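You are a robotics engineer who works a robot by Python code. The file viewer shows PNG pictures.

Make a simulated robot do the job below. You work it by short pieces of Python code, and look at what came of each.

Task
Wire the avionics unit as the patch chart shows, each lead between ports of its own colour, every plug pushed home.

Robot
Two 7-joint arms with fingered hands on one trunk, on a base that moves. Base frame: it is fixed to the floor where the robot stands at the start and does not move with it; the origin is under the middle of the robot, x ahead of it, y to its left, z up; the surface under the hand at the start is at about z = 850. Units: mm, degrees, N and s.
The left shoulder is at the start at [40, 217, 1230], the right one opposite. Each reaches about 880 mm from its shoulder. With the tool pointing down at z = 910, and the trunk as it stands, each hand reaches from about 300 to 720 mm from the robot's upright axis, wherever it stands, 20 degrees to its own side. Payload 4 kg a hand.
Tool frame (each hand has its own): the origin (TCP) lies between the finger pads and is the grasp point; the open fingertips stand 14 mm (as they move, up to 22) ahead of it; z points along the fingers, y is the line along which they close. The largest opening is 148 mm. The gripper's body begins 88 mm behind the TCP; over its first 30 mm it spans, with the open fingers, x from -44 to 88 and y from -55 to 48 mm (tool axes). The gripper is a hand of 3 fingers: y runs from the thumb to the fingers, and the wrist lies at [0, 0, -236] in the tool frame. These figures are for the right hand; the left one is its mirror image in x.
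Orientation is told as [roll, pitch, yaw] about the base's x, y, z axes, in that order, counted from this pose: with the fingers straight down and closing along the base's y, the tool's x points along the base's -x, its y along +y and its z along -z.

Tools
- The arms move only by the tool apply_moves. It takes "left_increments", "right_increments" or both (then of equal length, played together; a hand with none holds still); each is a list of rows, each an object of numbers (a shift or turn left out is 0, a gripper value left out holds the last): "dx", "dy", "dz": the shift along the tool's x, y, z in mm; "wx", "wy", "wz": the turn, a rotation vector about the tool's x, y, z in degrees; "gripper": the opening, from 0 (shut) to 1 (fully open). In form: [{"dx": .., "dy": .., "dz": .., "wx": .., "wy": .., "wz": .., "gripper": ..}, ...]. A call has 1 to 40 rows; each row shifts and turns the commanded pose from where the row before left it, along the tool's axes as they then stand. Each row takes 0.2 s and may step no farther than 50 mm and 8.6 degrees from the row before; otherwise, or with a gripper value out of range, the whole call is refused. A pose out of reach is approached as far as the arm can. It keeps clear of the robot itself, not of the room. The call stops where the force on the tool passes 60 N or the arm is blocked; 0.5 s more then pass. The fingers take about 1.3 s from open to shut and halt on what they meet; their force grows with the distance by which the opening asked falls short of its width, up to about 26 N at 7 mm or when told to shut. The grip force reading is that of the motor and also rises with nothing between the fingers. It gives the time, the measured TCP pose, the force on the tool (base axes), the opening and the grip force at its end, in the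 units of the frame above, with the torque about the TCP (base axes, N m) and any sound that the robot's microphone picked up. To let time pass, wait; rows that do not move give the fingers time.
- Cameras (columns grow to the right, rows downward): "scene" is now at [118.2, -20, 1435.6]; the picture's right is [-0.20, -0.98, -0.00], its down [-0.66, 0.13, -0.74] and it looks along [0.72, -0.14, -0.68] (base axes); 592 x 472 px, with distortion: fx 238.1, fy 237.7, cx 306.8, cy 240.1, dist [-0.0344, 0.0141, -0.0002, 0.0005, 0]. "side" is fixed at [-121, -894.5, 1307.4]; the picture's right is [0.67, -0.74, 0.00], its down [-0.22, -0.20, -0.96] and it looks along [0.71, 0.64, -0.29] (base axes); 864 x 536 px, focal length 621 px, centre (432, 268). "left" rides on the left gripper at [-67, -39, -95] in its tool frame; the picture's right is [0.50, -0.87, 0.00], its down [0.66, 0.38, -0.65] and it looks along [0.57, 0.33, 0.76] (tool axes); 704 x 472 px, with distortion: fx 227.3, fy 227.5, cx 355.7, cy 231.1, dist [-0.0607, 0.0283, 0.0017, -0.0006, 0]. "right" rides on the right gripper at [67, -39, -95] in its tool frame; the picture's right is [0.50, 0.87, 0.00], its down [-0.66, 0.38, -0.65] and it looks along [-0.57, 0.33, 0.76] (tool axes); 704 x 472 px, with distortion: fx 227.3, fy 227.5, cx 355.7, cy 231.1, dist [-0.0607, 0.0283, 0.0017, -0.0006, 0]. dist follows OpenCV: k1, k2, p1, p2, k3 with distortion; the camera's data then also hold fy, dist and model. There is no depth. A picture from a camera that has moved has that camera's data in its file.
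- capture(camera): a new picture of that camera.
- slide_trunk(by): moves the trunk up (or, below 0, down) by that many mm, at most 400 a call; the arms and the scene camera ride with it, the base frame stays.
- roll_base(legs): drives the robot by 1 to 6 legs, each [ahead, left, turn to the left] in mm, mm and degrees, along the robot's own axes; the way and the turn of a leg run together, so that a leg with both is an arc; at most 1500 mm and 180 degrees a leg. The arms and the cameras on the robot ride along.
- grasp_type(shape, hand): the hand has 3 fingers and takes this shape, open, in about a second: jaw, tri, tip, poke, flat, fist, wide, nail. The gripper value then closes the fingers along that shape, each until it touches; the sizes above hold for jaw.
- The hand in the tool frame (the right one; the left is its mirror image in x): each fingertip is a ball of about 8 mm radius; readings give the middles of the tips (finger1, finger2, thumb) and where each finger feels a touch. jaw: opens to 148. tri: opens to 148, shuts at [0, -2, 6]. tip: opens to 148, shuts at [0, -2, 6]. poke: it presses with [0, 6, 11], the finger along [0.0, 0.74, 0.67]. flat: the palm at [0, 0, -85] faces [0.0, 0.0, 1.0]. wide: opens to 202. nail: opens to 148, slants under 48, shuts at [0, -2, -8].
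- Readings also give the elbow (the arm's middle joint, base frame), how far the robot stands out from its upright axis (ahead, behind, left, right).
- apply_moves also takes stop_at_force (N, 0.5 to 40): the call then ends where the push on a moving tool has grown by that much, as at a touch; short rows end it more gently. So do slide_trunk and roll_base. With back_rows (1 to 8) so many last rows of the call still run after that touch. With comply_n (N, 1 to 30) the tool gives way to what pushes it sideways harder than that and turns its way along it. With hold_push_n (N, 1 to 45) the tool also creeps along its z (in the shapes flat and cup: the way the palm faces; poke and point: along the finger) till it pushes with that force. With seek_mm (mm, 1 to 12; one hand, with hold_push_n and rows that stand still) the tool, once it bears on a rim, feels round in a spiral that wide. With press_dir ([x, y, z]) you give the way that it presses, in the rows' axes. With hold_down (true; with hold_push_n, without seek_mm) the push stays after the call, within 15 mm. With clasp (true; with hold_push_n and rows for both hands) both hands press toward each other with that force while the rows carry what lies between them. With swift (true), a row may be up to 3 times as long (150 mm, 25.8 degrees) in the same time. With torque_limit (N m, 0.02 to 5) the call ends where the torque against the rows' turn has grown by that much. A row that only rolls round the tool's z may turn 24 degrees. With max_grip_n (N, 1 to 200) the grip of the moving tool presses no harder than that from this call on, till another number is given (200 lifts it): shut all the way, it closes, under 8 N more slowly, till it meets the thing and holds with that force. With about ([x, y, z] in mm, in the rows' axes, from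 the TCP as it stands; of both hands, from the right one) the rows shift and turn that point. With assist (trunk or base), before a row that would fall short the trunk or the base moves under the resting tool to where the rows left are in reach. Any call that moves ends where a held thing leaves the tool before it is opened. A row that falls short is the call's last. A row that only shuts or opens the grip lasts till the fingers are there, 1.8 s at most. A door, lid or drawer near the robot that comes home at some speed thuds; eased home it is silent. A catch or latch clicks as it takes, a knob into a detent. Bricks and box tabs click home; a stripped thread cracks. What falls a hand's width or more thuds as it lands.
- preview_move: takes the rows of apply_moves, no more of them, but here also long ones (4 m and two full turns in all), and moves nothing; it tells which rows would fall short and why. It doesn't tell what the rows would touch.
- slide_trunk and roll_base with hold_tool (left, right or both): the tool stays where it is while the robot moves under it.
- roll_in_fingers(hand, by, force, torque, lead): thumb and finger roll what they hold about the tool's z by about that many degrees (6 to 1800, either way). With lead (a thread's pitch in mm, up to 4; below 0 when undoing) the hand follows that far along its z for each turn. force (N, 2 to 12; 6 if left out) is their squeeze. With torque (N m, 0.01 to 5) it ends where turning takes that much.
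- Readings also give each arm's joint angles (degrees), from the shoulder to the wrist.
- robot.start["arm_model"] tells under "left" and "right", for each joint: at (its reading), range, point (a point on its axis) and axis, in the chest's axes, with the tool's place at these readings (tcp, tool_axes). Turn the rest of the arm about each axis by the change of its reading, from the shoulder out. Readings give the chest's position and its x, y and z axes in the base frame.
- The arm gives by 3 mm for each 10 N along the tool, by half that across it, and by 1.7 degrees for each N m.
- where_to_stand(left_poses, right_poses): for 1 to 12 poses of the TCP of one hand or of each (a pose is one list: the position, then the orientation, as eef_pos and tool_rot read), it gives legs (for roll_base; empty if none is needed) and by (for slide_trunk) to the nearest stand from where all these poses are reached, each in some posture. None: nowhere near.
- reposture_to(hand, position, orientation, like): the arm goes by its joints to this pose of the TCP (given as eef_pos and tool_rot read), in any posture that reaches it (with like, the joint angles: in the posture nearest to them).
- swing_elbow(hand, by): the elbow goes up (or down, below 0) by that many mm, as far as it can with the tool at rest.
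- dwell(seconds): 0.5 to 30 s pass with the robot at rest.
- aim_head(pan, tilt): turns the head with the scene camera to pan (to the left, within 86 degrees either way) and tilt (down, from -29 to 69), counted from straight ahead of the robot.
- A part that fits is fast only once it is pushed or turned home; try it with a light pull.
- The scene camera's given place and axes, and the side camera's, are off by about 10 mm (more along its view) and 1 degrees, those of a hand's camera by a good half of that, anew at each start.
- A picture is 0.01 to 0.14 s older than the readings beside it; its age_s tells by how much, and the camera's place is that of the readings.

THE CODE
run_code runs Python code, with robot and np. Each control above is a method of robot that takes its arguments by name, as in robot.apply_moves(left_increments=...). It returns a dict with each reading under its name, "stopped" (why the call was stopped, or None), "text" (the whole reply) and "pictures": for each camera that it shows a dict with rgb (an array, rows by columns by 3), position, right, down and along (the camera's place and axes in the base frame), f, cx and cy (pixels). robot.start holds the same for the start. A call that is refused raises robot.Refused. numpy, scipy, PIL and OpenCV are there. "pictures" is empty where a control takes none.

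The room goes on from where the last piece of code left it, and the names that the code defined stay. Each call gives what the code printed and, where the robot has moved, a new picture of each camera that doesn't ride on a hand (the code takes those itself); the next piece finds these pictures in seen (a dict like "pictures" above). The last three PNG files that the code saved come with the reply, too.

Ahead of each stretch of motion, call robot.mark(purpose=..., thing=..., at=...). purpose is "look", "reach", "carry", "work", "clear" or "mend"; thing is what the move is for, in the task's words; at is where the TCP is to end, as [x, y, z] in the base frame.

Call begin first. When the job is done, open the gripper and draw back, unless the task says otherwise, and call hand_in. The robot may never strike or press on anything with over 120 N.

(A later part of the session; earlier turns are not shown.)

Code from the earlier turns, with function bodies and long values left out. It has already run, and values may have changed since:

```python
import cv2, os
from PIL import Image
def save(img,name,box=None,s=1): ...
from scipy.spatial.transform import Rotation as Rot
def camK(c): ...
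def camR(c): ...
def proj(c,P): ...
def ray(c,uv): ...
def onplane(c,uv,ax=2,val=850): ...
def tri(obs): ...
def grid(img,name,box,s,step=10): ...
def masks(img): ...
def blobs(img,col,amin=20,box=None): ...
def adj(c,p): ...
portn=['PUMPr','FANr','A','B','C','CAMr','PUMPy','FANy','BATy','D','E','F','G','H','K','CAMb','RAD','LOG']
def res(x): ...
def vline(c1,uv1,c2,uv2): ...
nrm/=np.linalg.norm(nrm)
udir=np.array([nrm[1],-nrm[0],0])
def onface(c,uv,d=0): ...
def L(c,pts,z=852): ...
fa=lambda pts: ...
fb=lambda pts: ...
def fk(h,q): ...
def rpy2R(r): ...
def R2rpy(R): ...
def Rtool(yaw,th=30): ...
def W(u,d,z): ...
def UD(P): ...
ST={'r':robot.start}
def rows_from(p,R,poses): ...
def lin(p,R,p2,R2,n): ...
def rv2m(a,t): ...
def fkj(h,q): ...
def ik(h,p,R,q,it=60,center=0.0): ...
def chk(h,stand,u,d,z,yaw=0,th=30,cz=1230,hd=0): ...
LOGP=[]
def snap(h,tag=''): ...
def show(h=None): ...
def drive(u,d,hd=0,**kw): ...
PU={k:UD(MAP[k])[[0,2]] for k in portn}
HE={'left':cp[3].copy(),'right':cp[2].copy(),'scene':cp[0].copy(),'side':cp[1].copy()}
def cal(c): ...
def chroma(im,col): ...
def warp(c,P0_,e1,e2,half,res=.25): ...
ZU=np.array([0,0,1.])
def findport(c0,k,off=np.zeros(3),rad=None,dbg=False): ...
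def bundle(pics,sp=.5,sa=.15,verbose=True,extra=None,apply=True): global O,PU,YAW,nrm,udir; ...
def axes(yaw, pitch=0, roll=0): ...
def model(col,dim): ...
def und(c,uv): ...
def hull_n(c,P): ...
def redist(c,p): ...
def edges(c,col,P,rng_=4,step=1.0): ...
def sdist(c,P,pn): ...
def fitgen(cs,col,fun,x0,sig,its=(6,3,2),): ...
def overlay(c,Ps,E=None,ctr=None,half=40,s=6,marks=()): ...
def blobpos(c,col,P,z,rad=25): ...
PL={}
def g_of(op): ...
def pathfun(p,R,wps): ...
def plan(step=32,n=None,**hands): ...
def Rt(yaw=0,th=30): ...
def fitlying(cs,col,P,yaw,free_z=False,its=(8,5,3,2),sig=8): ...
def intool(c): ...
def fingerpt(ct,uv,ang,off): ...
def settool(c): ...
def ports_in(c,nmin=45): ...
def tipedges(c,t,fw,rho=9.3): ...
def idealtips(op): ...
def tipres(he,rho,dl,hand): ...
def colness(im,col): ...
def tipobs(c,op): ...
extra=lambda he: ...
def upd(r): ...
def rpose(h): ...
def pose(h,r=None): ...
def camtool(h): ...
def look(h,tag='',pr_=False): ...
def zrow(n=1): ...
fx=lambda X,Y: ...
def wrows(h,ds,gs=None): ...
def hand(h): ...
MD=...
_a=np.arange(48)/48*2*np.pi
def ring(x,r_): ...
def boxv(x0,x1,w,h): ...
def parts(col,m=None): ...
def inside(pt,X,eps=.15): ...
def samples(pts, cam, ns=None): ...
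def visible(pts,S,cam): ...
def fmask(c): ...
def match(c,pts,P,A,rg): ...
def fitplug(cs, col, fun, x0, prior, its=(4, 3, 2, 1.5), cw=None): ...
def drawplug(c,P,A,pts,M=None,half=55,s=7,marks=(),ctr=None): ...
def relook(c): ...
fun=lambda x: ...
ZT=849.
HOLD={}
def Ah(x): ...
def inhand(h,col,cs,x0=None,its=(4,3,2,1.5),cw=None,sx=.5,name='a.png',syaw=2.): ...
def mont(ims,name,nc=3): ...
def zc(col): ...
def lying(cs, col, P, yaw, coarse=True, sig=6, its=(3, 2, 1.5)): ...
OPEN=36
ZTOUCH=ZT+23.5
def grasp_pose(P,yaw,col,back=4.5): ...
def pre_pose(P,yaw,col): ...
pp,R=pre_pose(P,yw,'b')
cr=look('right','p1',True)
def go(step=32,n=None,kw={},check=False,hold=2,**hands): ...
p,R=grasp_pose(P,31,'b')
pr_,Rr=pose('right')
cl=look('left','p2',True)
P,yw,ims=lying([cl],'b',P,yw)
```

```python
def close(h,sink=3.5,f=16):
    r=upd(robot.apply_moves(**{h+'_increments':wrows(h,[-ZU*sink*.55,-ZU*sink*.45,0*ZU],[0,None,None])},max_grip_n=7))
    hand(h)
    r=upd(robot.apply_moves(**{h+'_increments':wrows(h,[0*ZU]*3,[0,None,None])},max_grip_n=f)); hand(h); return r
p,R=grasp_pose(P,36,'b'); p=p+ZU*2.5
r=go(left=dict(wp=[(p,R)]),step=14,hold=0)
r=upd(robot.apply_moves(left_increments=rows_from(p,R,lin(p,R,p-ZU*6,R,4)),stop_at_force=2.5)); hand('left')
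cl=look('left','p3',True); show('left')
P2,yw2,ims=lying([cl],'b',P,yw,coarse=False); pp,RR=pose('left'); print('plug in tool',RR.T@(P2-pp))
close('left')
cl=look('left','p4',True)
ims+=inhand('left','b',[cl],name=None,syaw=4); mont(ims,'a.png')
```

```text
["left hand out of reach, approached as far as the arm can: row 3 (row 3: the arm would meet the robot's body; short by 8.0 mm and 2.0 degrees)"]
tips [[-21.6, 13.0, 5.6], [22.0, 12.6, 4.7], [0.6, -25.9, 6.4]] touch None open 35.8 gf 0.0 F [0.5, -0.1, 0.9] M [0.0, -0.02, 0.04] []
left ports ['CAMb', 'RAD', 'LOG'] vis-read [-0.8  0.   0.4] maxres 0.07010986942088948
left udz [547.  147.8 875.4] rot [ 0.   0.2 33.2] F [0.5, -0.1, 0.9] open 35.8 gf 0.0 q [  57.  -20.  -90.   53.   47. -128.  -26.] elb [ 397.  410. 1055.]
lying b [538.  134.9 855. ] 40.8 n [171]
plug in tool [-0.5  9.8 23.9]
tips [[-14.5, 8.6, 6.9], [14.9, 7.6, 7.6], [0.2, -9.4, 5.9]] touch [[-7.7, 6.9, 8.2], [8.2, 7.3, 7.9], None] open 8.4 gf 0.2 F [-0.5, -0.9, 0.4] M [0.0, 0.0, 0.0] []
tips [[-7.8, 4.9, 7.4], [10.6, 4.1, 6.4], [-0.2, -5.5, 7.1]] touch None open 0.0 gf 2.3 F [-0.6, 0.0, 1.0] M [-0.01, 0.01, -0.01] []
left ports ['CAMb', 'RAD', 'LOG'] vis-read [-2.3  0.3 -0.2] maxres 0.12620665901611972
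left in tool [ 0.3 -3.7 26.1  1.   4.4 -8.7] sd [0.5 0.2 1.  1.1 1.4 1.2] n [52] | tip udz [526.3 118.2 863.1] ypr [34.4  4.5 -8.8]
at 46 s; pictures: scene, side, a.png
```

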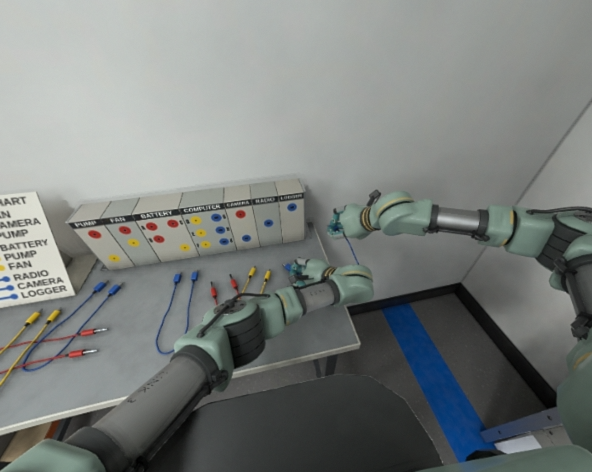

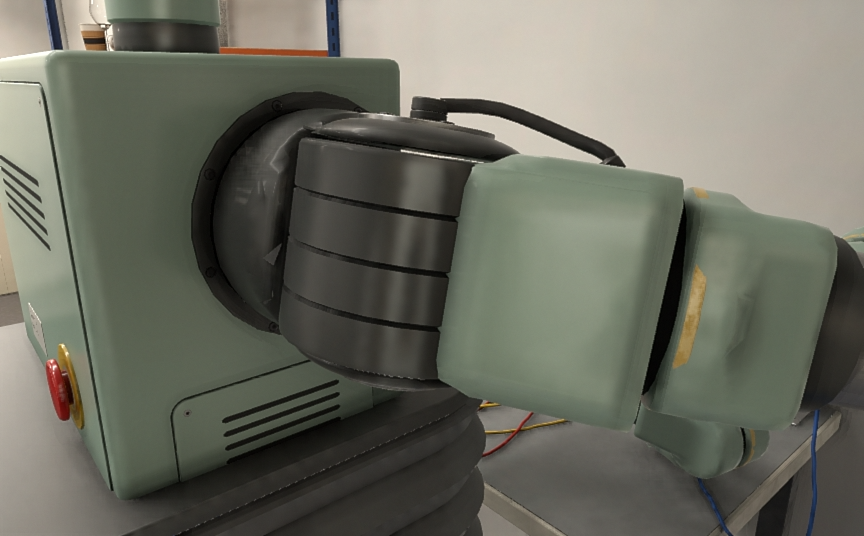

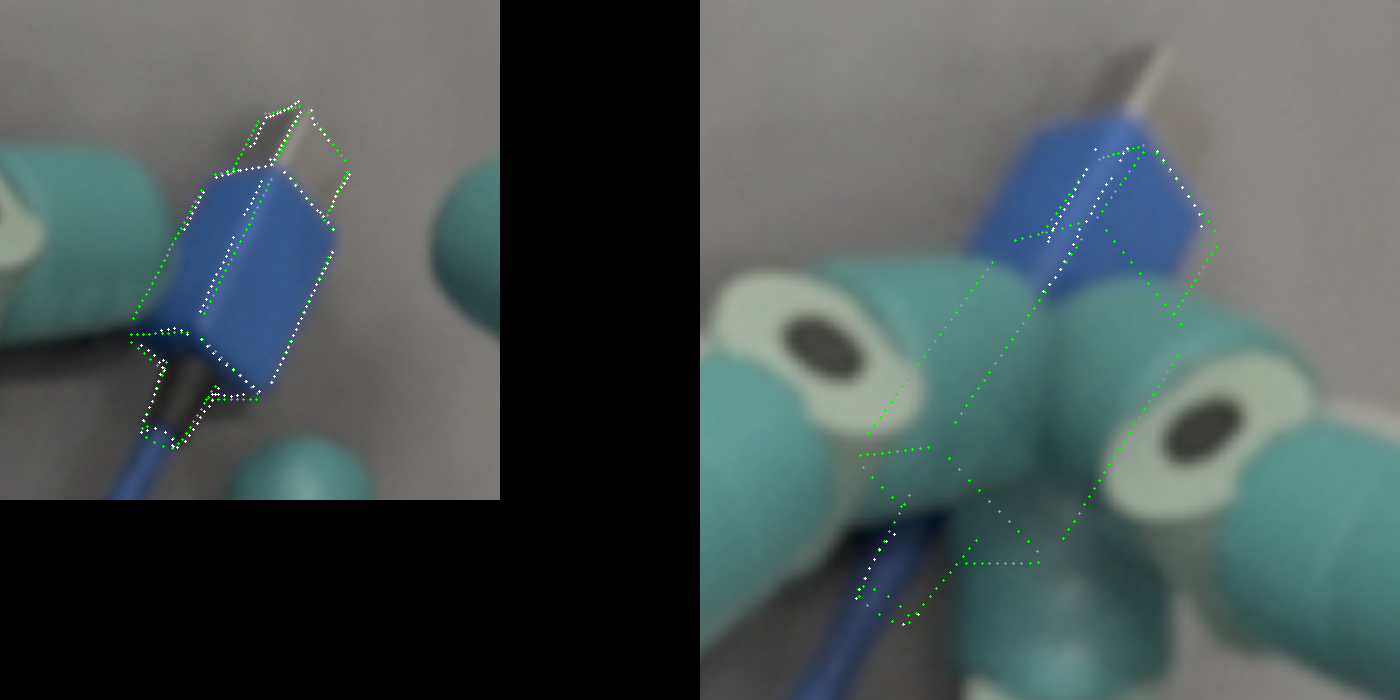

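```python
sc2=adj(seen['scene'],HE['scene'])
print('right wall foot',[UD(p).round() for p in onplane(sc2,[(461,285),(560,400)],2,0)],'thing',[UD(p).round() for p in onplane(sc2,[(483,436),(500,450)],2,0)])
robot.mark(purpose='mend',thing='other plug of the blue lead',at=list(P))
HOLD.pop('left')
r=upd(robot.apply_moves(left_increments=wrows('left',[ZU*2.5,ZU*2.5,0*ZU],[g_of(OPEN),None,None]),max_grip_n=16))
r=drive(495,722,-7,hold_tool='both')
cl=look('left','p5',True); show()
P,yw,ims=lying([cl],'b',P+axes(40)[:,0]*3,40); mont(ims,'a.png')
p,R=grasp_pose(P,yw,'b')
print(robot.preview_move(**plan(left=dict(wp=[(p+ZU*2,R),(p-ZU*5,R)])))['text'].split('\n')[0])
```

```text
right wall foot [array([1816., -138.,    0.]), array([1817.,  605.,    0.])] thing [array([1324.,  640.,    0.]), array([1361.,  698.,    0.])]
base [501.  720.4   0. ] -6.914018445974957
left ports ['CAMb', 'RAD', 'LOG'] vis-read [-1.7 -0.3  0.3] maxres 0.11753115847662343
left udz [544.8 148.2 876. ] rot [ 0.2  0.1 33.5] F [0.5, 0.2, 0.3] open 35.9 gf 0.0 q [  50.   -5.  -78.   76.   52. -149.  -17.] elb [ 386.  381. 1007.]
right udz [678.3 106.6 991.2] rot [10.3 -0.4 22.3] F [-0.9, 0.5, 0.1] open 3.4 gf 16.2 q [  79.   40.  -90.  106.   57.  -57. -111.] elb [ 968.  442. 1174.]
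lying b [531.1 124.8 855. ] 46.1 n [186]
every row is in reach
at 50 s; pictures: scene, side, a.png
```

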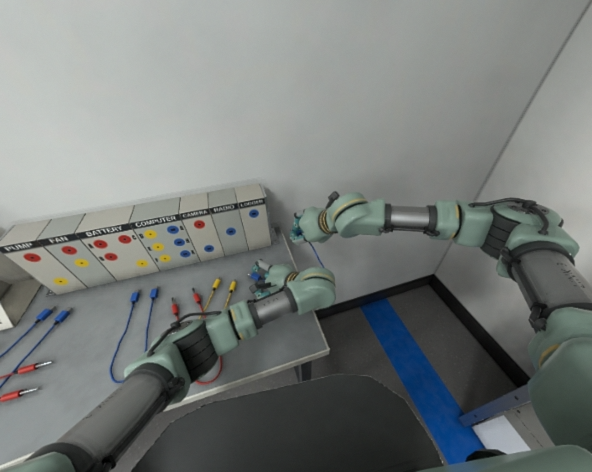

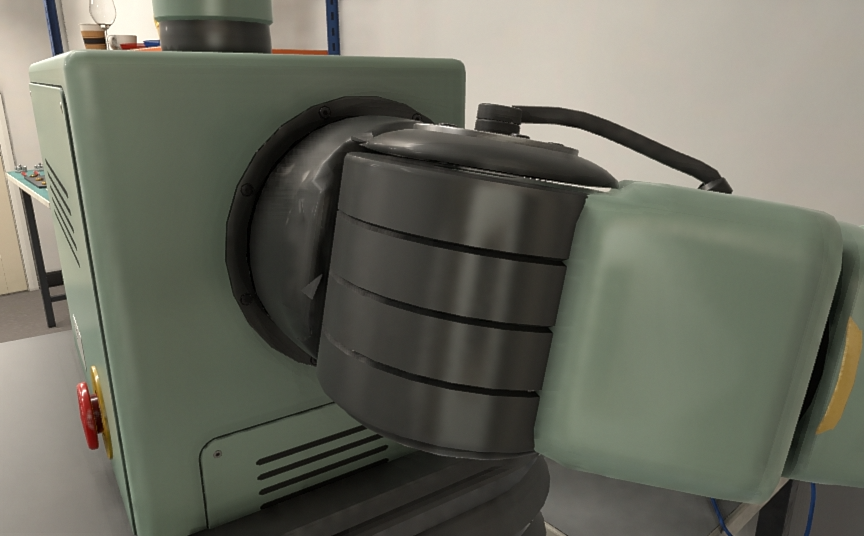

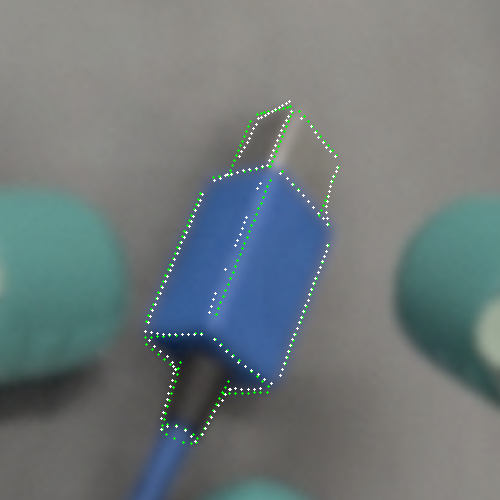

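```python
def seat(h,col,P,yw,hy=None,touch=False,back=4.5):
    p,R=grasp_pose(P,yw if hy is None else hy,col,back)
    if touch:
        p=p+ZU*2; r=go(**{h:dict(wp=[(p,R)])},step=14,hold=0)
        r=upd(robot.apply_moves(**{h+'_increments':rows_from(p,R,lin(p,R,p-ZU*6,R,4))},stop_at_force=2.5))
    else:
        r=go(**{h:dict(wp=[(p-ZU*1.3,R)])},step=12,hold=1)
    c=look(h,'seat'); P2,yw2,ims=lying([c],col,P,yw,coarse=False); pp,RR=pose(h)
    off=axes(yw2).T@(P2-(pp+RR@[0,8,6.])); tch=ST['r'].get(h+'_touch')
    print('seat: plug from pinch',off,'z',pp[2].round(1),'touch',tch,'F',ST['r'][h+'_wrist_force'])
    ok=abs(off[0]-back)<2.5 and abs(off[1])<2.5 and pp[2]<ZTOUCH+1
    return ok,ims
ok,ims=seat('left','b',P,yw,44,touch=True)
if ok:
    close('left',3.2); cl=look('left','p6',True)
    ims+=inhand('left','b',[cl],name=None,syaw=4)
mont(ims,'a.png')
```

```text
STOPPED: stopped in row 4 (left hand): the force on the tool changed by as much as was asked; the commanded pose now lies on the row's line, as far along as the tool got
lying b [531.1 125.1 855. ] 46.1 n [195]
seat: plug from pinch [ 3.7 -0.5 -7.3] z 872.3 touch [[-24.8, 20.0, 11.1], [24.9, 19.5, 11.2], None] F [0.2, -1.6, 0.9]
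tips [[-15.1, 7.9, 6.0], [15.3, 7.4, 6.4], [0.5, -12.2, 6.6]] touch [[-8.4, 7.3, 7.2], [8.5, 9.0, 5.9], None] open 11.8 gf 0.0 F [-1.0, 0.3, -0.1] M [-0.03, -0.01, 0.0] []
tips [[-12.6, 6.0, 5.4], [13.2, 5.9, 4.9], [-0.2, -3.0, 3.0]] touch [[-8.2, 6.0, 4.8], [8.2, 5.7, 5.6], [0.5, 2.2, 4.3]] open 9.2 gf 15.5 F [0.1, -0.8, -0.3] M [0.01, 0.0, -0.01] []
left ports ['CAMb', 'RAD', 'LOG'] vis-read [-1.3  0.1  0.6] maxres 0.11505784144355857
left in tool [-1.5 -3.6 25.1  4.7  6.6  0.4] sd [0.4 0.4 0.6 0.9 1.1 1.5] n [64] | tip udz [508.3 105.3 861.5] ypr [48.6  6.7  0.6]
at 55 s; pictures: scene, side, a.png
```

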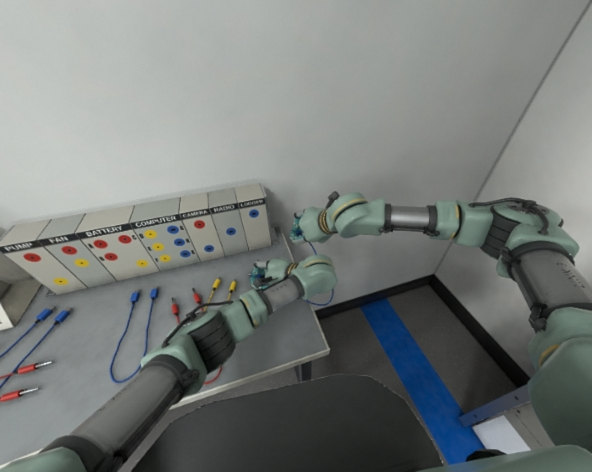

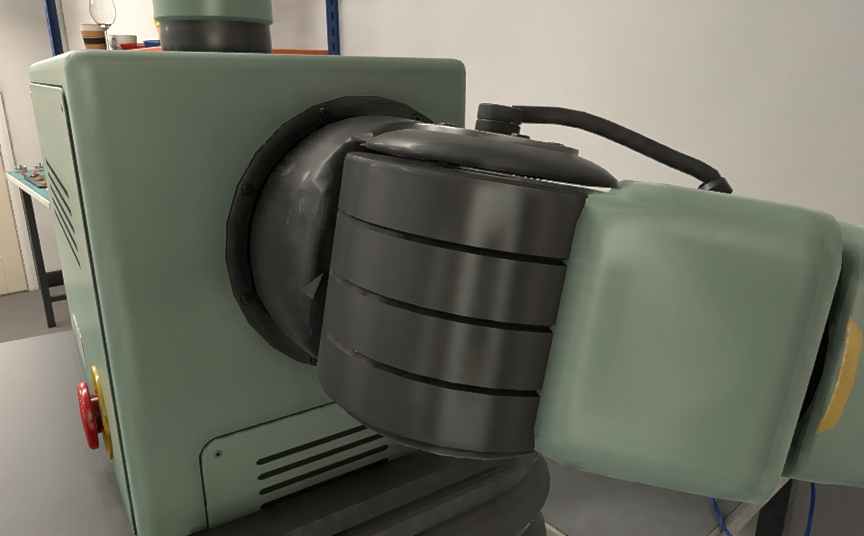

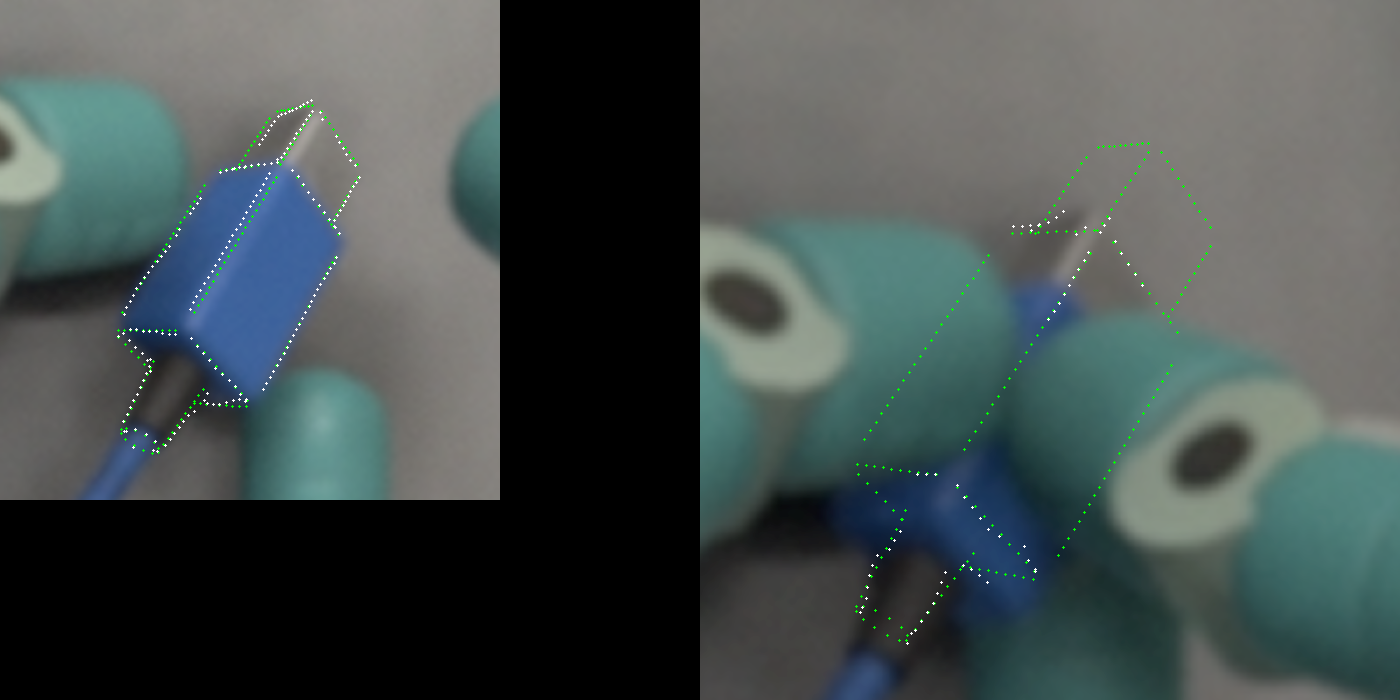

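```python
def hullpts(pt):
    k,x0,x1,a_,b_=pt
    return boxv(x0,x1,a_,b_) if k=='b' else np.vstack([ring(x0,a_)[::3],ring(x1,b_)[::3]])
def coarse_hand(c,h,col,dy=np.arange(-6,8.1,1.),dz=np.arange(15,30.1,1.),dp=np.arange(-21,10.1,3.)):
    p,R=pose(h); pts=parts(col); ctr=proj(c,p+R@[0,4,10.])[0]; x0,y0=int(ctr[0]-50),int(ctr[1]-50)
    sub=c['rgb'][y0:y0+100,x0:x0+100]; fm=fmask(c)[y0:y0+100,x0:x0+100]>1.5
    cn=colness(sub,col)>35; dark=(sub.max(2)<48)&~cn
    Sb=np.where(fm,np.where(cn,1,-1.5),0).astype(np.float32); Sr=np.where(fm,np.where(dark,1,-.7),0).astype(np.float32)
    Vb,Vr=hullpts(pts[0]),hullpts(pts[2]); best=(-1e9,None)
    for pi in dp:
        A=Ah([0,0,0,0,pi,0])
        for y in dy:
            for z in dz:
                P=np.array([0,y,z]); uv=((proj(c,p+(P+np.vstack([Vb,Vr])@A.T)@R.T)-[x0,y0])*8).astype(np.int32)
                m=np.zeros((100,100),np.uint8); cv2.fillConvexPoly(m,cv2.convexHull(uv[:len(Vb)]),1,8,3); cv2.fillConvexPoly(m,cv2.convexHull(uv[len(Vb):]),2,8,3)
                s_=Sb[m==1].sum()+Sr[m==2].sum()
                if s_>best[0]: best=(s_,np.array([0,y,z,0,pi,0.]))
    return best[1]
x0=coarse_hand(cl,'left','b'); print(x0)
ims=inhand('left','b',[cl],x0=x0,name='a.png',its=(3,2,1.5))
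```

```text
[ 0. -3. 18.  0.  6.  0.]
left in tool [-0.3 -3.  17.8  1.3  6.3  0.5] sd [0.4 0.4 0.7 0.6 0.8 1.2] n [61] | tip udz [514.2 108.7 864.6] ypr [45.2  6.4  0.6]
at 55 s; pictures: a.png
```

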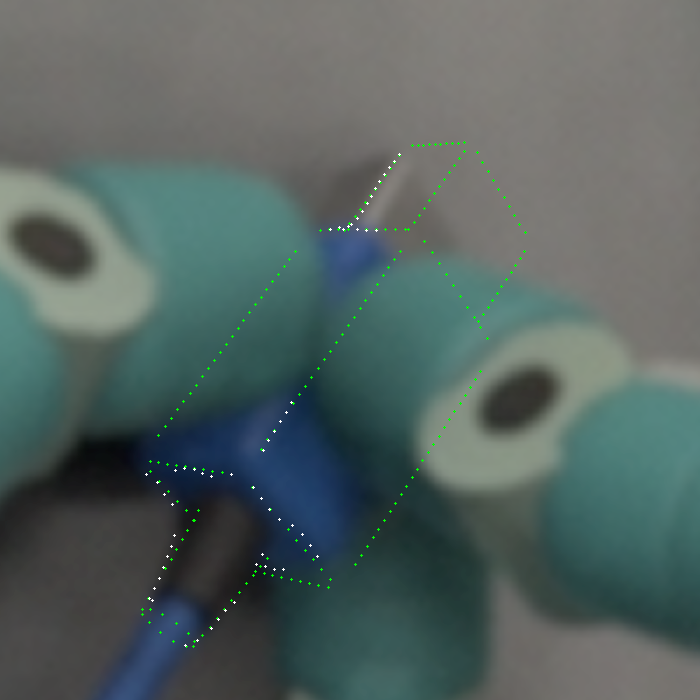

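```python
def score_poses(c,col,PA,pts=None):
    pts=pts or parts(col); fm=fmask(c); sm=c['sm']
    if 'gx' not in c:
        c['gx']=np.gradient(sm,axis=1); c['gy']=np.gradient(sm,axis=0)
    if 'cb'+col not in c: c['cb'+col]=(colness(c['rgb'],col)>35)
    cb=c['cb'+col]; P0_,A0=PA[len(PA)//2]; cam=A0.T@(c['position']-P0_)
    S,T,I=samples(pts,cam); v=visible(pts,S,cam); S,T=S[v],T[v]
    # surface points of the body
    k,x0,x1,a_,b_=pts[0]; xs=np.linspace(x0+1,x1-1,14)
    if k=='b': B=np.array([[x,y,b_/2] for x in xs for y in np.linspace(-a_/2+1,a_/2-1,6)]+[[x,np.sign(cam[1])*a_/2,z] for x in xs for z in np.linspace(-b_/2+1,b_/2-1,6)])
    else:
        ph=np.arctan2(cam[2],cam[1]); B=np.array([[x,a_*np.cos(ph+t),a_*np.sin(ph+t)] for x in xs for t in np.arcsin(np.linspace(-.85,.85,10))])
    Q=np.array([[x,0,0] for x in np.linspace(4,pts[1][2]-1,10)])
    X=np.vstack([S,S+.2*T,B,Q]); n=len(S); nb=len(B)
    Pw=np.array([p for p,A in PA])[:,None]+np.einsum('nij,mj->nmi',np.array([A for p,A in PA]),X)
    uv=proj(c,Pw.reshape(-1,3)).reshape(len(PA),-1,2); ix=np.clip(np.round(uv[...,0]).astype(int),0,fm.shape[1]-1); iy=np.clip(np.round(uv[...,1]).astype(int),0,fm.shape[0]-1)
    t=uv[:,n:2*n]-uv[:,:n]; t/=np.linalg.norm(t,axis=2)[...,None]
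    g=np.linalg.norm(c['gx'][iy[:,:n],ix[:,:n]]*t[...,1:2]-c['gy'][iy[:,:n],ix[:,:n]]*t[...,0:1],axis=2); free=fm[iy,ix]>2.5
    se=((np.minimum(g,7)/7-.3)*free[:,:n]).sum(1); blue=cb[iy,ix]
    sb=(np.where(blue[:,2*n:2*n+nb],.15,-.8)*free[:,2*n:2*n+nb]).sum(1)-(blue[:,2*n+nb:]*free[:,2*n+nb:]).sum(1)
    return se+sb
def coarse_hand(c,h,col,dy=np.arange(-7,9.1,.8),dz=np.arange(14,30.1,.8),dp=np.arange(-24,12.1,2.)):
    p,R=pose(h); X=[];PA=[]
    for pi in dp:
        A=R@Ah([0,0,0,0,pi,0])
        for y in dy:
            for z in dz: X.append([0,y,z,0,pi,0.]); PA.append((p+R@[0,y,z],A))
    s_=score_poses(c,col,PA); o=np.argsort(-s_); return np.array(X[o[0]])
import time; t0=time.time(); x0=coarse_hand(cl,'left','b'); print(x0,time.time()-t0)
ims=inhand('left','b',[cl],x0=x0,name='a.png',its=(3,2,1.5))
```

```text
[ 0.   2.6 20.4  0.  -4.   0. ] 5.449738025665283
left in tool [ 0.2  2.6 21.4  0.2 -4.7 -3.4] sd [0.4 0.3 0.7 0.4 0.5 1.1] n [85] | tip udz [514.5 108.  855.6] ypr [44.2 -4.6 -3.2]
at 55 s; pictures: a.png
```

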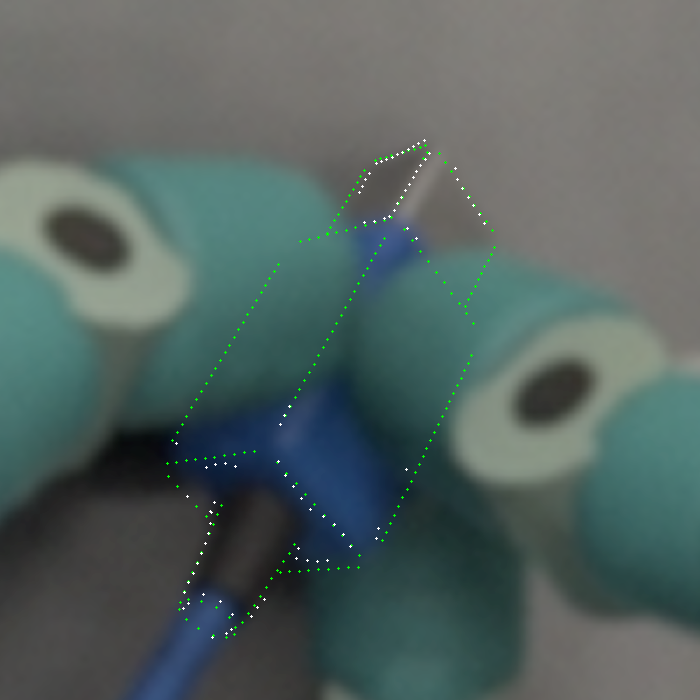

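```python
def inhand(h,col,cs,x0=None,its=(3,2,1.5),cw=None,sx=.5,name=None,syaw=2.,quiet=False):
    p,R=pose(h); pts=parts(col)
    if x0 is None: x0=HOLD[h]['x'] if h in HOLD else coarse_hand(cs[0],h,col)
    fun=lambda x:(p+R@x[:3],R@Ah(x),pts)
    def prior(x):
        pin=x[:3]-Ah(x)[:,0]*17
        return np.r_[(pin[0]-XM[h])/sx,(x[1:3]-x0[1:3])/4,x[3]/syaw,(x[4]-x0[4])/10,x[5]/(1.2 if col=='b' else .01)]
    x,M,f=fitplug(cs,col,fun,x0,prior,its,cw)
    HOLD[h]=dict(x=x,col=col,P=x[:3],A=Ah(x))
    P,A,_=fun(x); tip=P+A[:,0]*MD[col]['pl']; e=Rot.from_matrix(axes(0).T@A).as_euler('ZYX',degrees=True)*[1,-1,1]
    if not quiet: print(h,'in tool',x,'n',[len(m['idx']) for m in M],'| tip udz',UD(tip),'ypr',e)
    ims=[drawplug(c,P,A,pts,m,half=(50 if c['hand']==h else 25),s=(5 if c['hand']==h else 10)) for c,m in zip(cs,M)]
    if name: mont(ims,name)
    return ims
XM={'left':0.,'right':0.}
def at_port(h,k,d,du=0,dz=0):
    H=HOLD[h]; R=axes(0)@H['A'].T; tip=W(PU[k][0]+du,d,PU[k][1]+dz)
    return tip-R@(H['P']+H['A'][:,0]*MD[H['col']]['pl']),R
def tipof(h):
    p,R=pose(h); H=HOLD[h]; return p+R@(H['P']+H['A'][:,0]*MD[H['col']]['pl'])
_=inhand('left','b',[cl])
pL,RL=at_port('left','K',14); pR,RR=at_port('right','LOG',14); p0,R0=pose('left'); p1,R1=pose('right')
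robot.mark(purpose='carry',thing='blue lead to COMPUTER K and LOGGER',at=list(pL))
r=go(left=dict(wp=[(p0+ZU*45-udir*10,Rt(38,29)),(W(420,95,935),Rt(12,27)),(pL-nrm*15+ZU*4,RL),(pL,RL)]),right=dict(wp=[(W(660,100,1000),Rt(18,37)),(pR-nrm*20,RR),(pR,RR)]),step=30,check=True)
cl=look('left','k1',True); cr=look('right','k1',True); show(); hand('left'); hand('right')
ims=inhand('left','b',[cl])+inhand('right','b',[cr]); print(PU['K'],PU['LOG'])
mont(ims,'a.png'); mont([cl['rgb'],cr['rgb']],'b.png')
```

```text
left in tool [ 0.5  3.1 22.8 -0.6 -4.3 -0.4] n [88] | tip udz [514.2 106.9 854.6] ypr [43.4 -4.2 -0.3]
left ports ['CAMr', 'E', 'F', 'G', 'H', 'K'] vis-read [-2.   1.3 -0.4] maxres 0.19151813335821544
right ports ['E', 'LOG'] vis-read [ 0.1 -0.3 -1.9] maxres 0.05778086018369777
left udz [337.1  43.9 907. ] rot [-4.1  0.2  0.7] F [0.1, 0.1, -0.8] open 8.5 gf 15.6 q [  71.   41. -104.  103.   21.  -80.  -52.] elb [ 106.  355. 1130.]
right udz [ 568.6   48.1 1005.9] rot [-4.5 -0.9 -2.1] F [0.1, 0.5, 0.2] open 3.3 gf 16.4 q [ 70.  14. -84.  95.  34. -92. -71.] elb [ 819.  378. 1107.]
tips [[-12.6, 6.0, 5.4], [13.2, 5.9, 4.9], [-0.2, -3.0, 3.0]] touch [[-7.3, 6.0, 5.6], [7.8, 5.7, 4.7], [0.3, 1.5, 6.7]] open 8.5 gf 15.6 F [0.1, 0.1, -0.8] M [0.03, 0.0, 0.01] []
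tips [[13.8, 5.6, 5.5], [-12.7, 4.3, 6.7], [0.0, -4.2, 3.9]] touch [[7.5, 4.9, 5.1], [-7.9, 4.6, 7.1], [0.6, 0.9, 6.9]] open 3.3 gf 16.4 F [0.1, 0.5, 0.2] M [-0.03, -0.02, 0.02] []
left in tool [ 0.1  1.8 21.3 -1.3 -5.5  0.2] n [76] | tip udz [337.1  13.4 895.9] ypr [-0.4 -1.3  0.3]
right in tool [-0.2  0.7 23.3  2.  -6.   0.4] n [90] | tip udz [569.   15.2 994.9] ypr [-0.1 -1.6  1.1]
[336.2 897.2] [567.8 997. ]
at 60 s; pictures: scene, side, a.png, b.png
```

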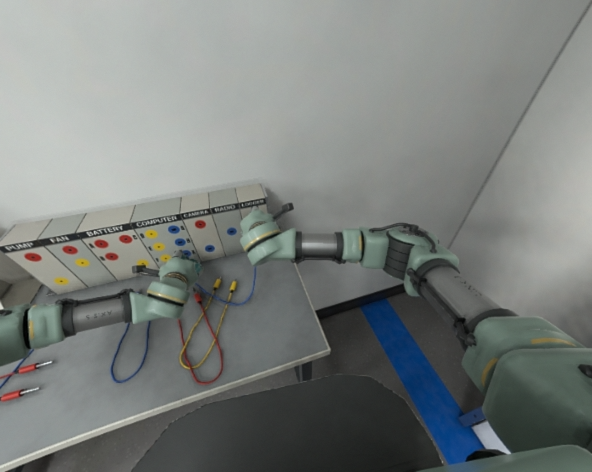

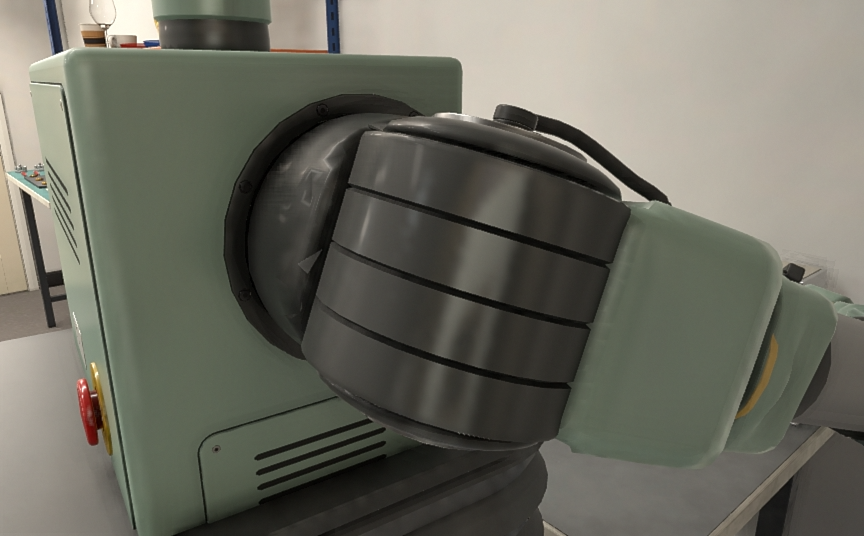

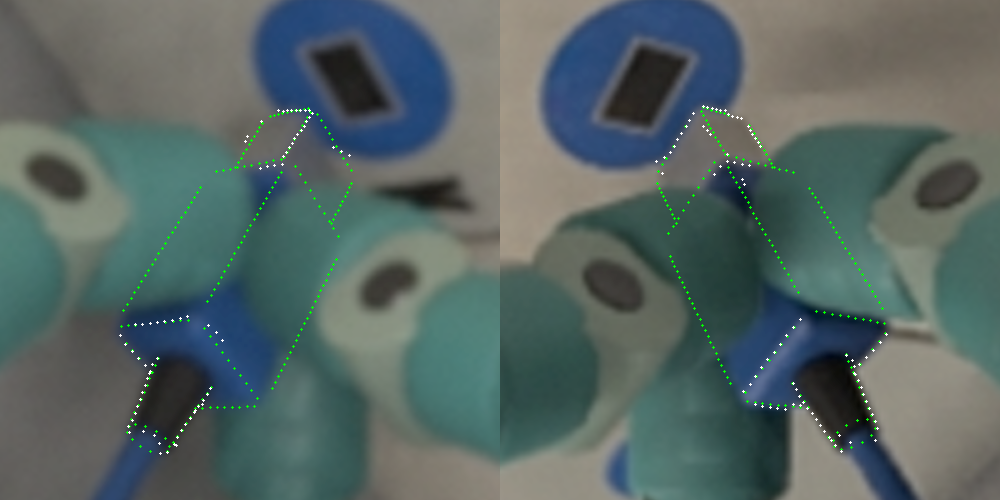

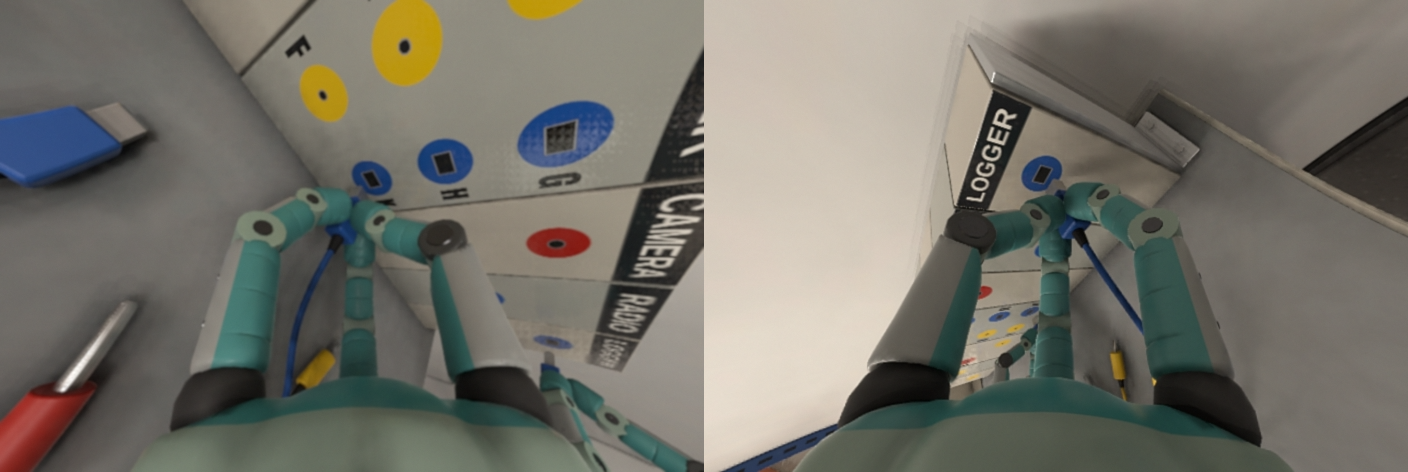

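```python
ims=inhand('right','b',[cr,cl],cw=[1,.8]); _=inhand('right','b',[cr])
pL,RL=at_port('left','K',3); pR,RR=at_port('right','LOG',3)
r=go(left=dict(wp=[(pL,RL)]),right=dict(wp=[(pR,RR)]),n=3)
cl=look('left','k2',True); cr=look('right','k2',True)
ims=inhand('left','b',[cl])+inhand('right','b',[cr,cl],cw=[1,.8]); _=inhand('right','b',[cr])
mont(ims,'a.png')
```

```text
right in tool [-1.3  1.4 25.5  1.4 -5.7 -0.4] n [91, 89] | tip udz [568.1  13.5 993.3] ypr [-0.7 -1.3  0.4]
right in tool [-0.2  0.7 23.4  2.  -6.1  0.5] n [91] | tip udz [569.   15.2 994.8] ypr [-0.1 -1.6  1.2]
left ports ['CAMr', 'E', 'F', 'G', 'H', 'K'] vis-read [-2.4  0.3  0.4] maxres 0.27359254278121625
right ports ['E'] vis-read [ 0.9  0.4 -1.9] maxres 0.07373667736874268
left in tool [ 0.3  2.  21.2 -2.  -6.6  0.6] n [81] | tip udz [336.7   4.1 897.6] ypr [-1.2 -0.9  0.6]
right in tool [-1.9  1.9 25.8  2.4 -6.5 -0.4] n [94, 95] | tip udz [566.7   0.9 995.7] ypr [ 0.3 -0.3 -0.8]
right in tool [-0.7  1.  23.5  2.8 -6.6  0.3] n [94] | tip udz [567.8   2.7 997.4] ypr [ 0.7 -0.5 -0.2]
at 61 s; pictures: scene, side, a.png
```

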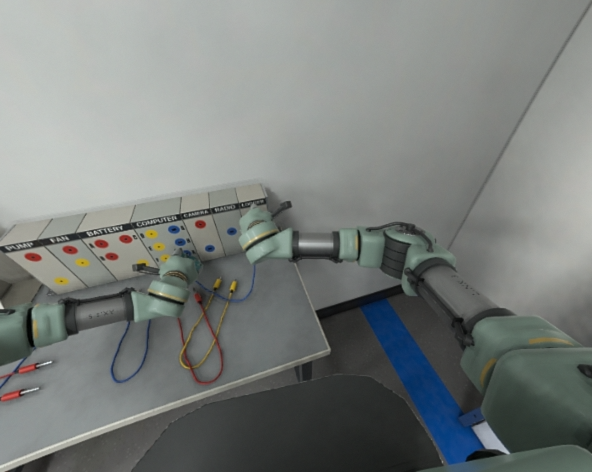

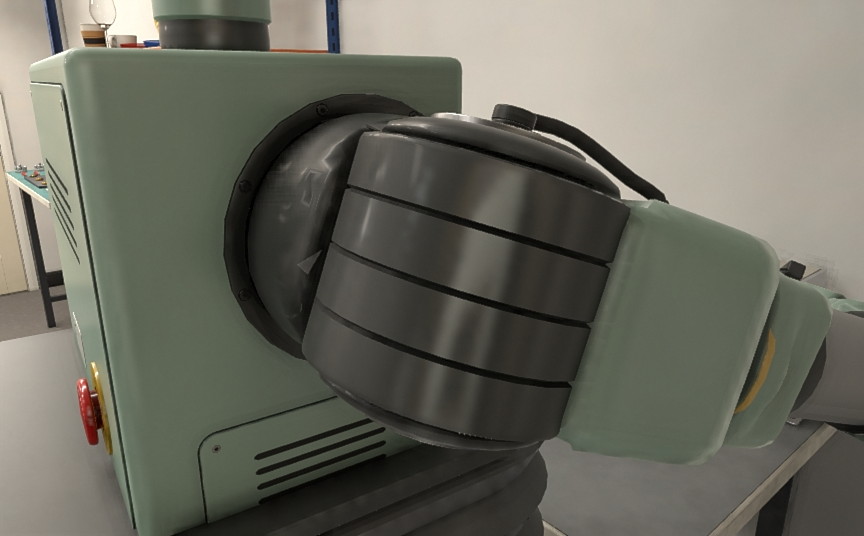

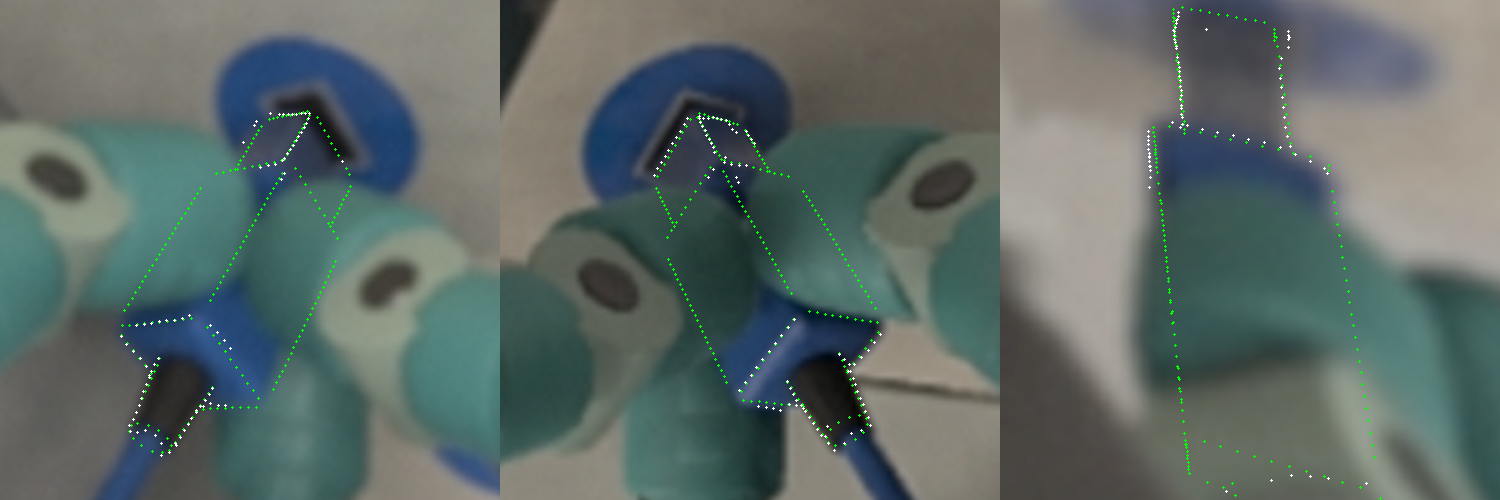

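```python
def ports_in(c,nmin=45):
    c['ports']={}
    for k in portn:
        if k in DONE: continue
        f=findport(c,k)
        if f and f['n']>=nmin and abs(f['rad']-14.7)<.7: c['ports'][k]=f
        elif k in TARGET.values():
            f=findport(c,k,rad=14.8)
            if f and f['n']>=24 and f['dist']<200: c['ports'][k]=f
    return {k:(UD(f['P'])[[0,2]]-PU[k]).round(1).tolist() for k,f in c['ports'].items()}
DONE=set(); TARGET={'left':'K','right':'LOG'}
for c in LOGP[-4:]:
    o=ports_in(c,40); print(c['hand'],c['tag'],o,[(round(f['rad'],1),f['n']) for f in c['ports'].values()])
cl=look('left','k2',True); cr=look('right','k2',True)
_=inhand('left','b',[cl]); _=inhand('right','b',[cr,cl],cw=[1,.8]); _=inhand('right','b',[cr])
ims=[]
for c,k in((cl,'K'),(cr,'LOG'),(cl,'LOG')):
    Pk=W(PU[k][0],0,PU[k][1]); ims.append(overlay(c,[Pk+14.9*(np.outer(np.cos(_a),udir)+np.outer(np.sin(_a),ZU)),Pk+np.array([udir*a_*6.5+ZU*b_*4.5 for a_ in(-1,1) for b_ in(-1,1)])],half=25,s=10))
mont(ims,'a.png')
```

```text
left k1 {'CAMr': [-0.1, 1.3], 'E': [1.6, 1.8], 'F': [1.5, 2.3], 'G': [0.7, 1.3], 'H': [0.8, 1.8], 'K': [0.8, 2.3]} [(np.float64(14.5), 72), (np.float64(14.7), 61), (np.float64(14.6), 72), (np.float64(14.8), 63), (np.float64(14.6), 72), (np.float64(14.5), 57)]
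right k1 {'E': [3.1, 1.6], 'LOG': [-0.1, 1.0]} [(np.float64(15.1), 54), (np.float64(14.7), 56)]
left k2 {'CAMr': [1.3, 0.2], 'E': [2.4, 0.3], 'F': [2.3, 0.7], 'G': [1.7, 0.0], 'H': [1.8, 0.3], 'K': [1.9, 0.7]} [(np.float64(14.6), 72), (np.float64(14.7), 72), (np.float64(14.6), 72), (np.float64(14.8), 72), (np.float64(14.7), 72), (np.float64(14.7), 45)]
right k2 {} []
left ports ['CAMr', 'E', 'F', 'G', 'H', 'K'] vis-read [-2.4  0.3  0.4] maxres 0.27455878121310207
right ports ['BATy', 'E'] vis-read [ 1.   0.5 -2. ] maxres 0.2883022523891441
left in tool [ 0.6  3.  21.8 -2.6 -9.   1.2] n [86] | tip udz [337.1   4.  895.9] ypr [-1.8 -3.2  1.2]
right in tool [-1.9  1.8 25.9  2.1 -6.1 -0.3] n [94, 89] | tip udz [566.9   0.9 995.8] ypr [ 0.1 -0.  -0.7]
right in tool [-0.7  1.  23.5  2.8 -6.6  0.3] n [93] | tip udz [567.9   2.8 997.4] ypr [ 0.8 -0.5 -0.3]
at 61 s; pictures: a.png
```

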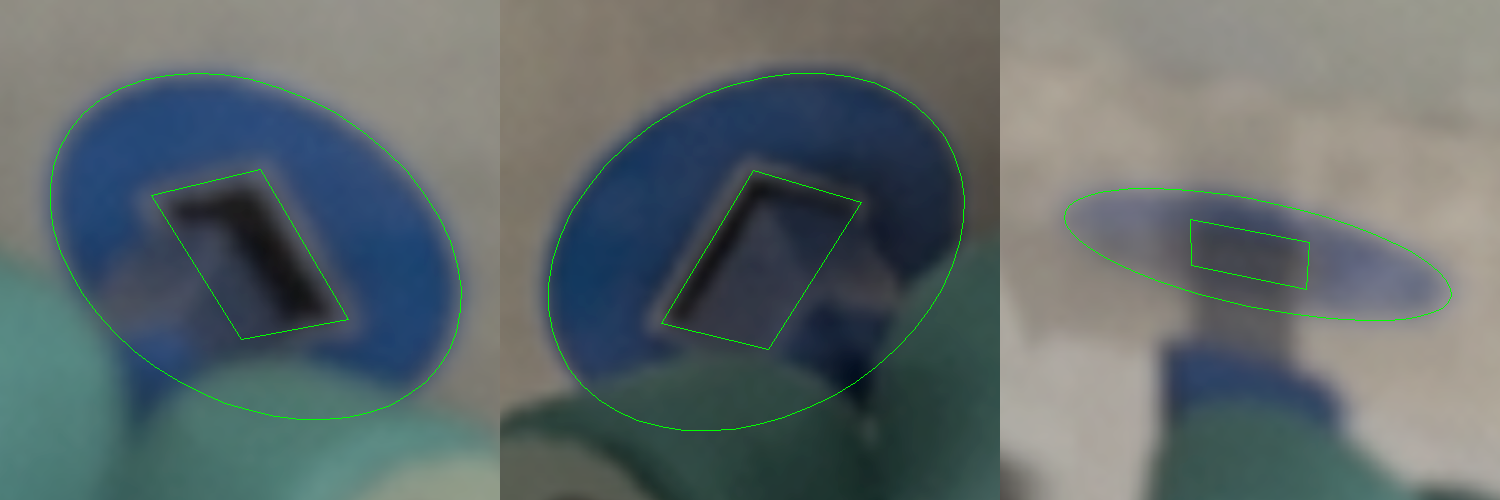

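```python
def FF(h):
    r=ST['r']; F=np.array(r.get(h+'_mean force',r[h+'_wrist_force']),float); return np.array([F@udir,-F@nrm,F[2]])
robot.mark(purpose='work',thing='blue plug into LOGGER',at=list(at_port('right','LOG',-12)[0]))
r=upd(robot.apply_moves(right_increments=wrows('right',[udir*.5+ZU*.8]+[nrm*2]*8),stop_at_force=5))
print(r['t'],FF('right')); hand('right')
cr=look('right','k3',True); cl=look('left','k3'); print(UD(tipof('right')))
ims=inhand('right','b',[cr,cl],cw=[1,.8]); mont(ims,'a.png')
```

```text
STOPPED: stopped in row 6 (right hand): the force on the tool changed by as much as was asked; the commanded pose now lies on the row's line, as far along as the tool got
63.0 [-0.4 -1.3  1. ]
tips [[13.8, 5.6, 5.5], [-12.7, 4.3, 6.7], [0.0, -4.2, 3.9]] touch [[8.1, 5.0, 6.2], [-8.2, 4.4, 6.6], [0.6, 1.0, 6.9]] open 3.3 gf 15.9 F [1.3, 0.2, 1.0] M [0.0, 0.01, -0.02] []
right ports ['CAMr', 'E'] vis-read [ 0.2 -0.4 -1.1] maxres 0.09829043335599863
[567.9  -2.  997.4]
right in tool [-1.2  1.5 25.3  1.9 -6.2  0.2] n [91, 87] | tip udz [567.6  -3.4 996.2] ypr [-0.3 -0.  -0.2]
at 63 s; pictures: scene, side, a.png
```

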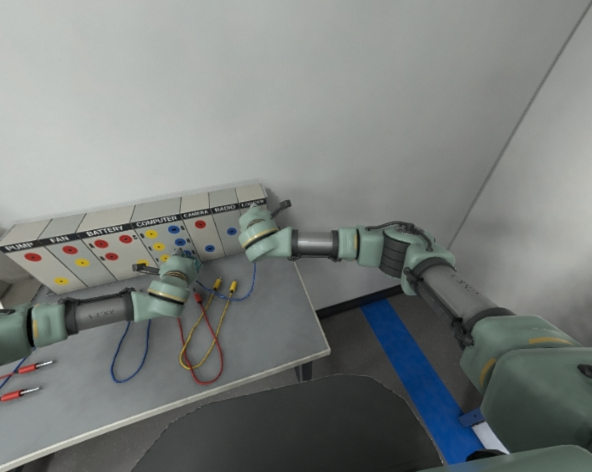

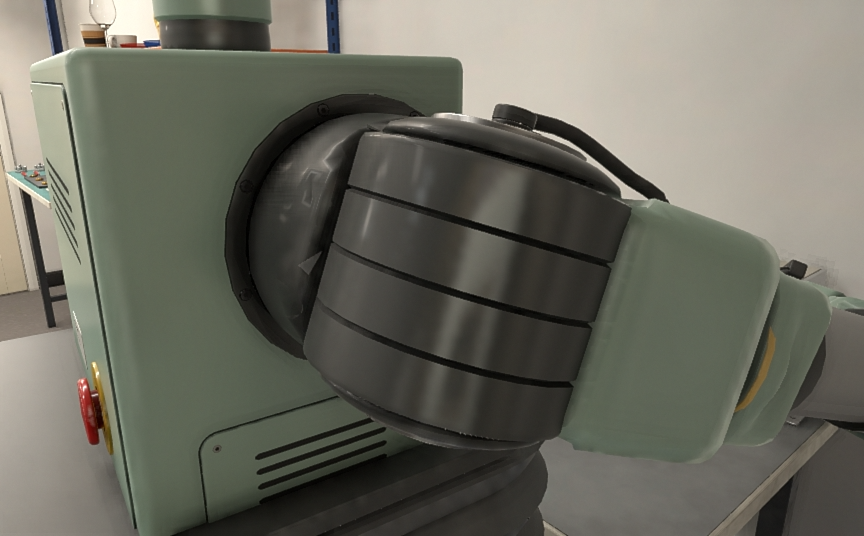

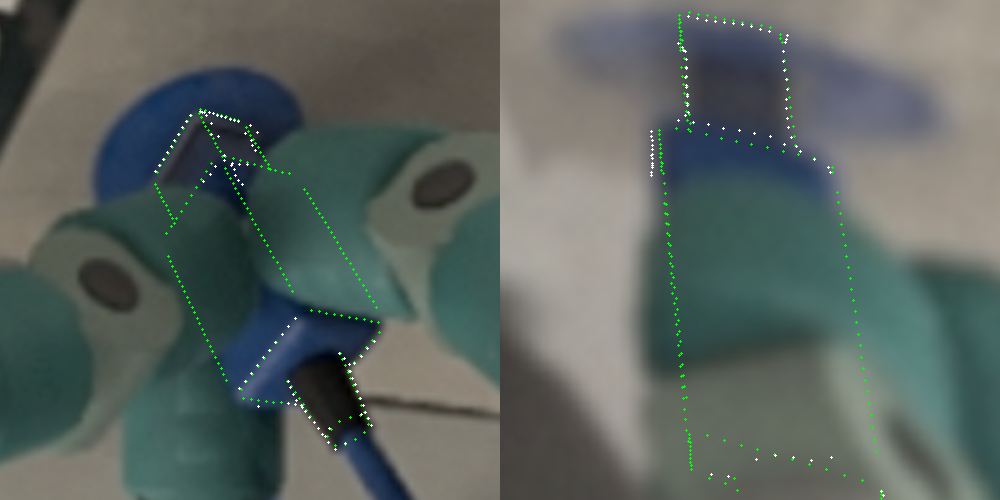

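```python
def extra_text(r):
    return [l for l in r['text'].split('\n') if not l.startswith(('left_','right_','t:','trunk','robot x','stands','chest','head','right joints','left joints'))]
def press(h,f=14,n=6,**kw):
    R=pose(h)[1]; r=upd(robot.apply_moves(**{h+'_increments':[dict(dx=0.) for _ in range(n)]},hold_push_n=f,press_dir=[float(v) for v in R.T@nrm],**kw))
    print('press',r['t'],'F(u,d,z)',FF(h),'tip',UD(tipof(h)),extra_text(r)); return r
r=press('right',14); hand('right')
cr=look('right','k4',True); cl=look('left','k4'); print(UD(tipof('right')))
H0=dict(HOLD['right']); ims=inhand('right','b',[cr,cl],cw=[1,.8]); mont(ims,'a.png')
```

```text
press 64.4 F(u,d,z) [1.1 8.3 1.5] tip [568.1  -7.6 997.8] []
tips [[13.8, 5.6, 5.5], [-12.0, 4.8, 6.6], [0.0, -4.2, 3.9]] touch [[7.9, 4.5, 6.1], [-8.4, 4.9, 5.7], [0.2, 0.6, 5.7]] open 3.4 gf 16.1 F [-13.4, -0.4, 1.6] M [0.0, 0.08, -0.04] []
right ports ['CAMr', 'BATy', 'F'] vis-read [-0.   0.4 -0.7] maxres 0.19711600371778104
[568.1  -7.3 997.1]
right in tool [-0.8  2.7 24.8  0.5 -7.7  0.7] n [79, 66] | tip udz [568.8  -6.2 995.9] ypr [-1.5 -1.8  0.5]
at 64 s; pictures: scene, side, a.png
```

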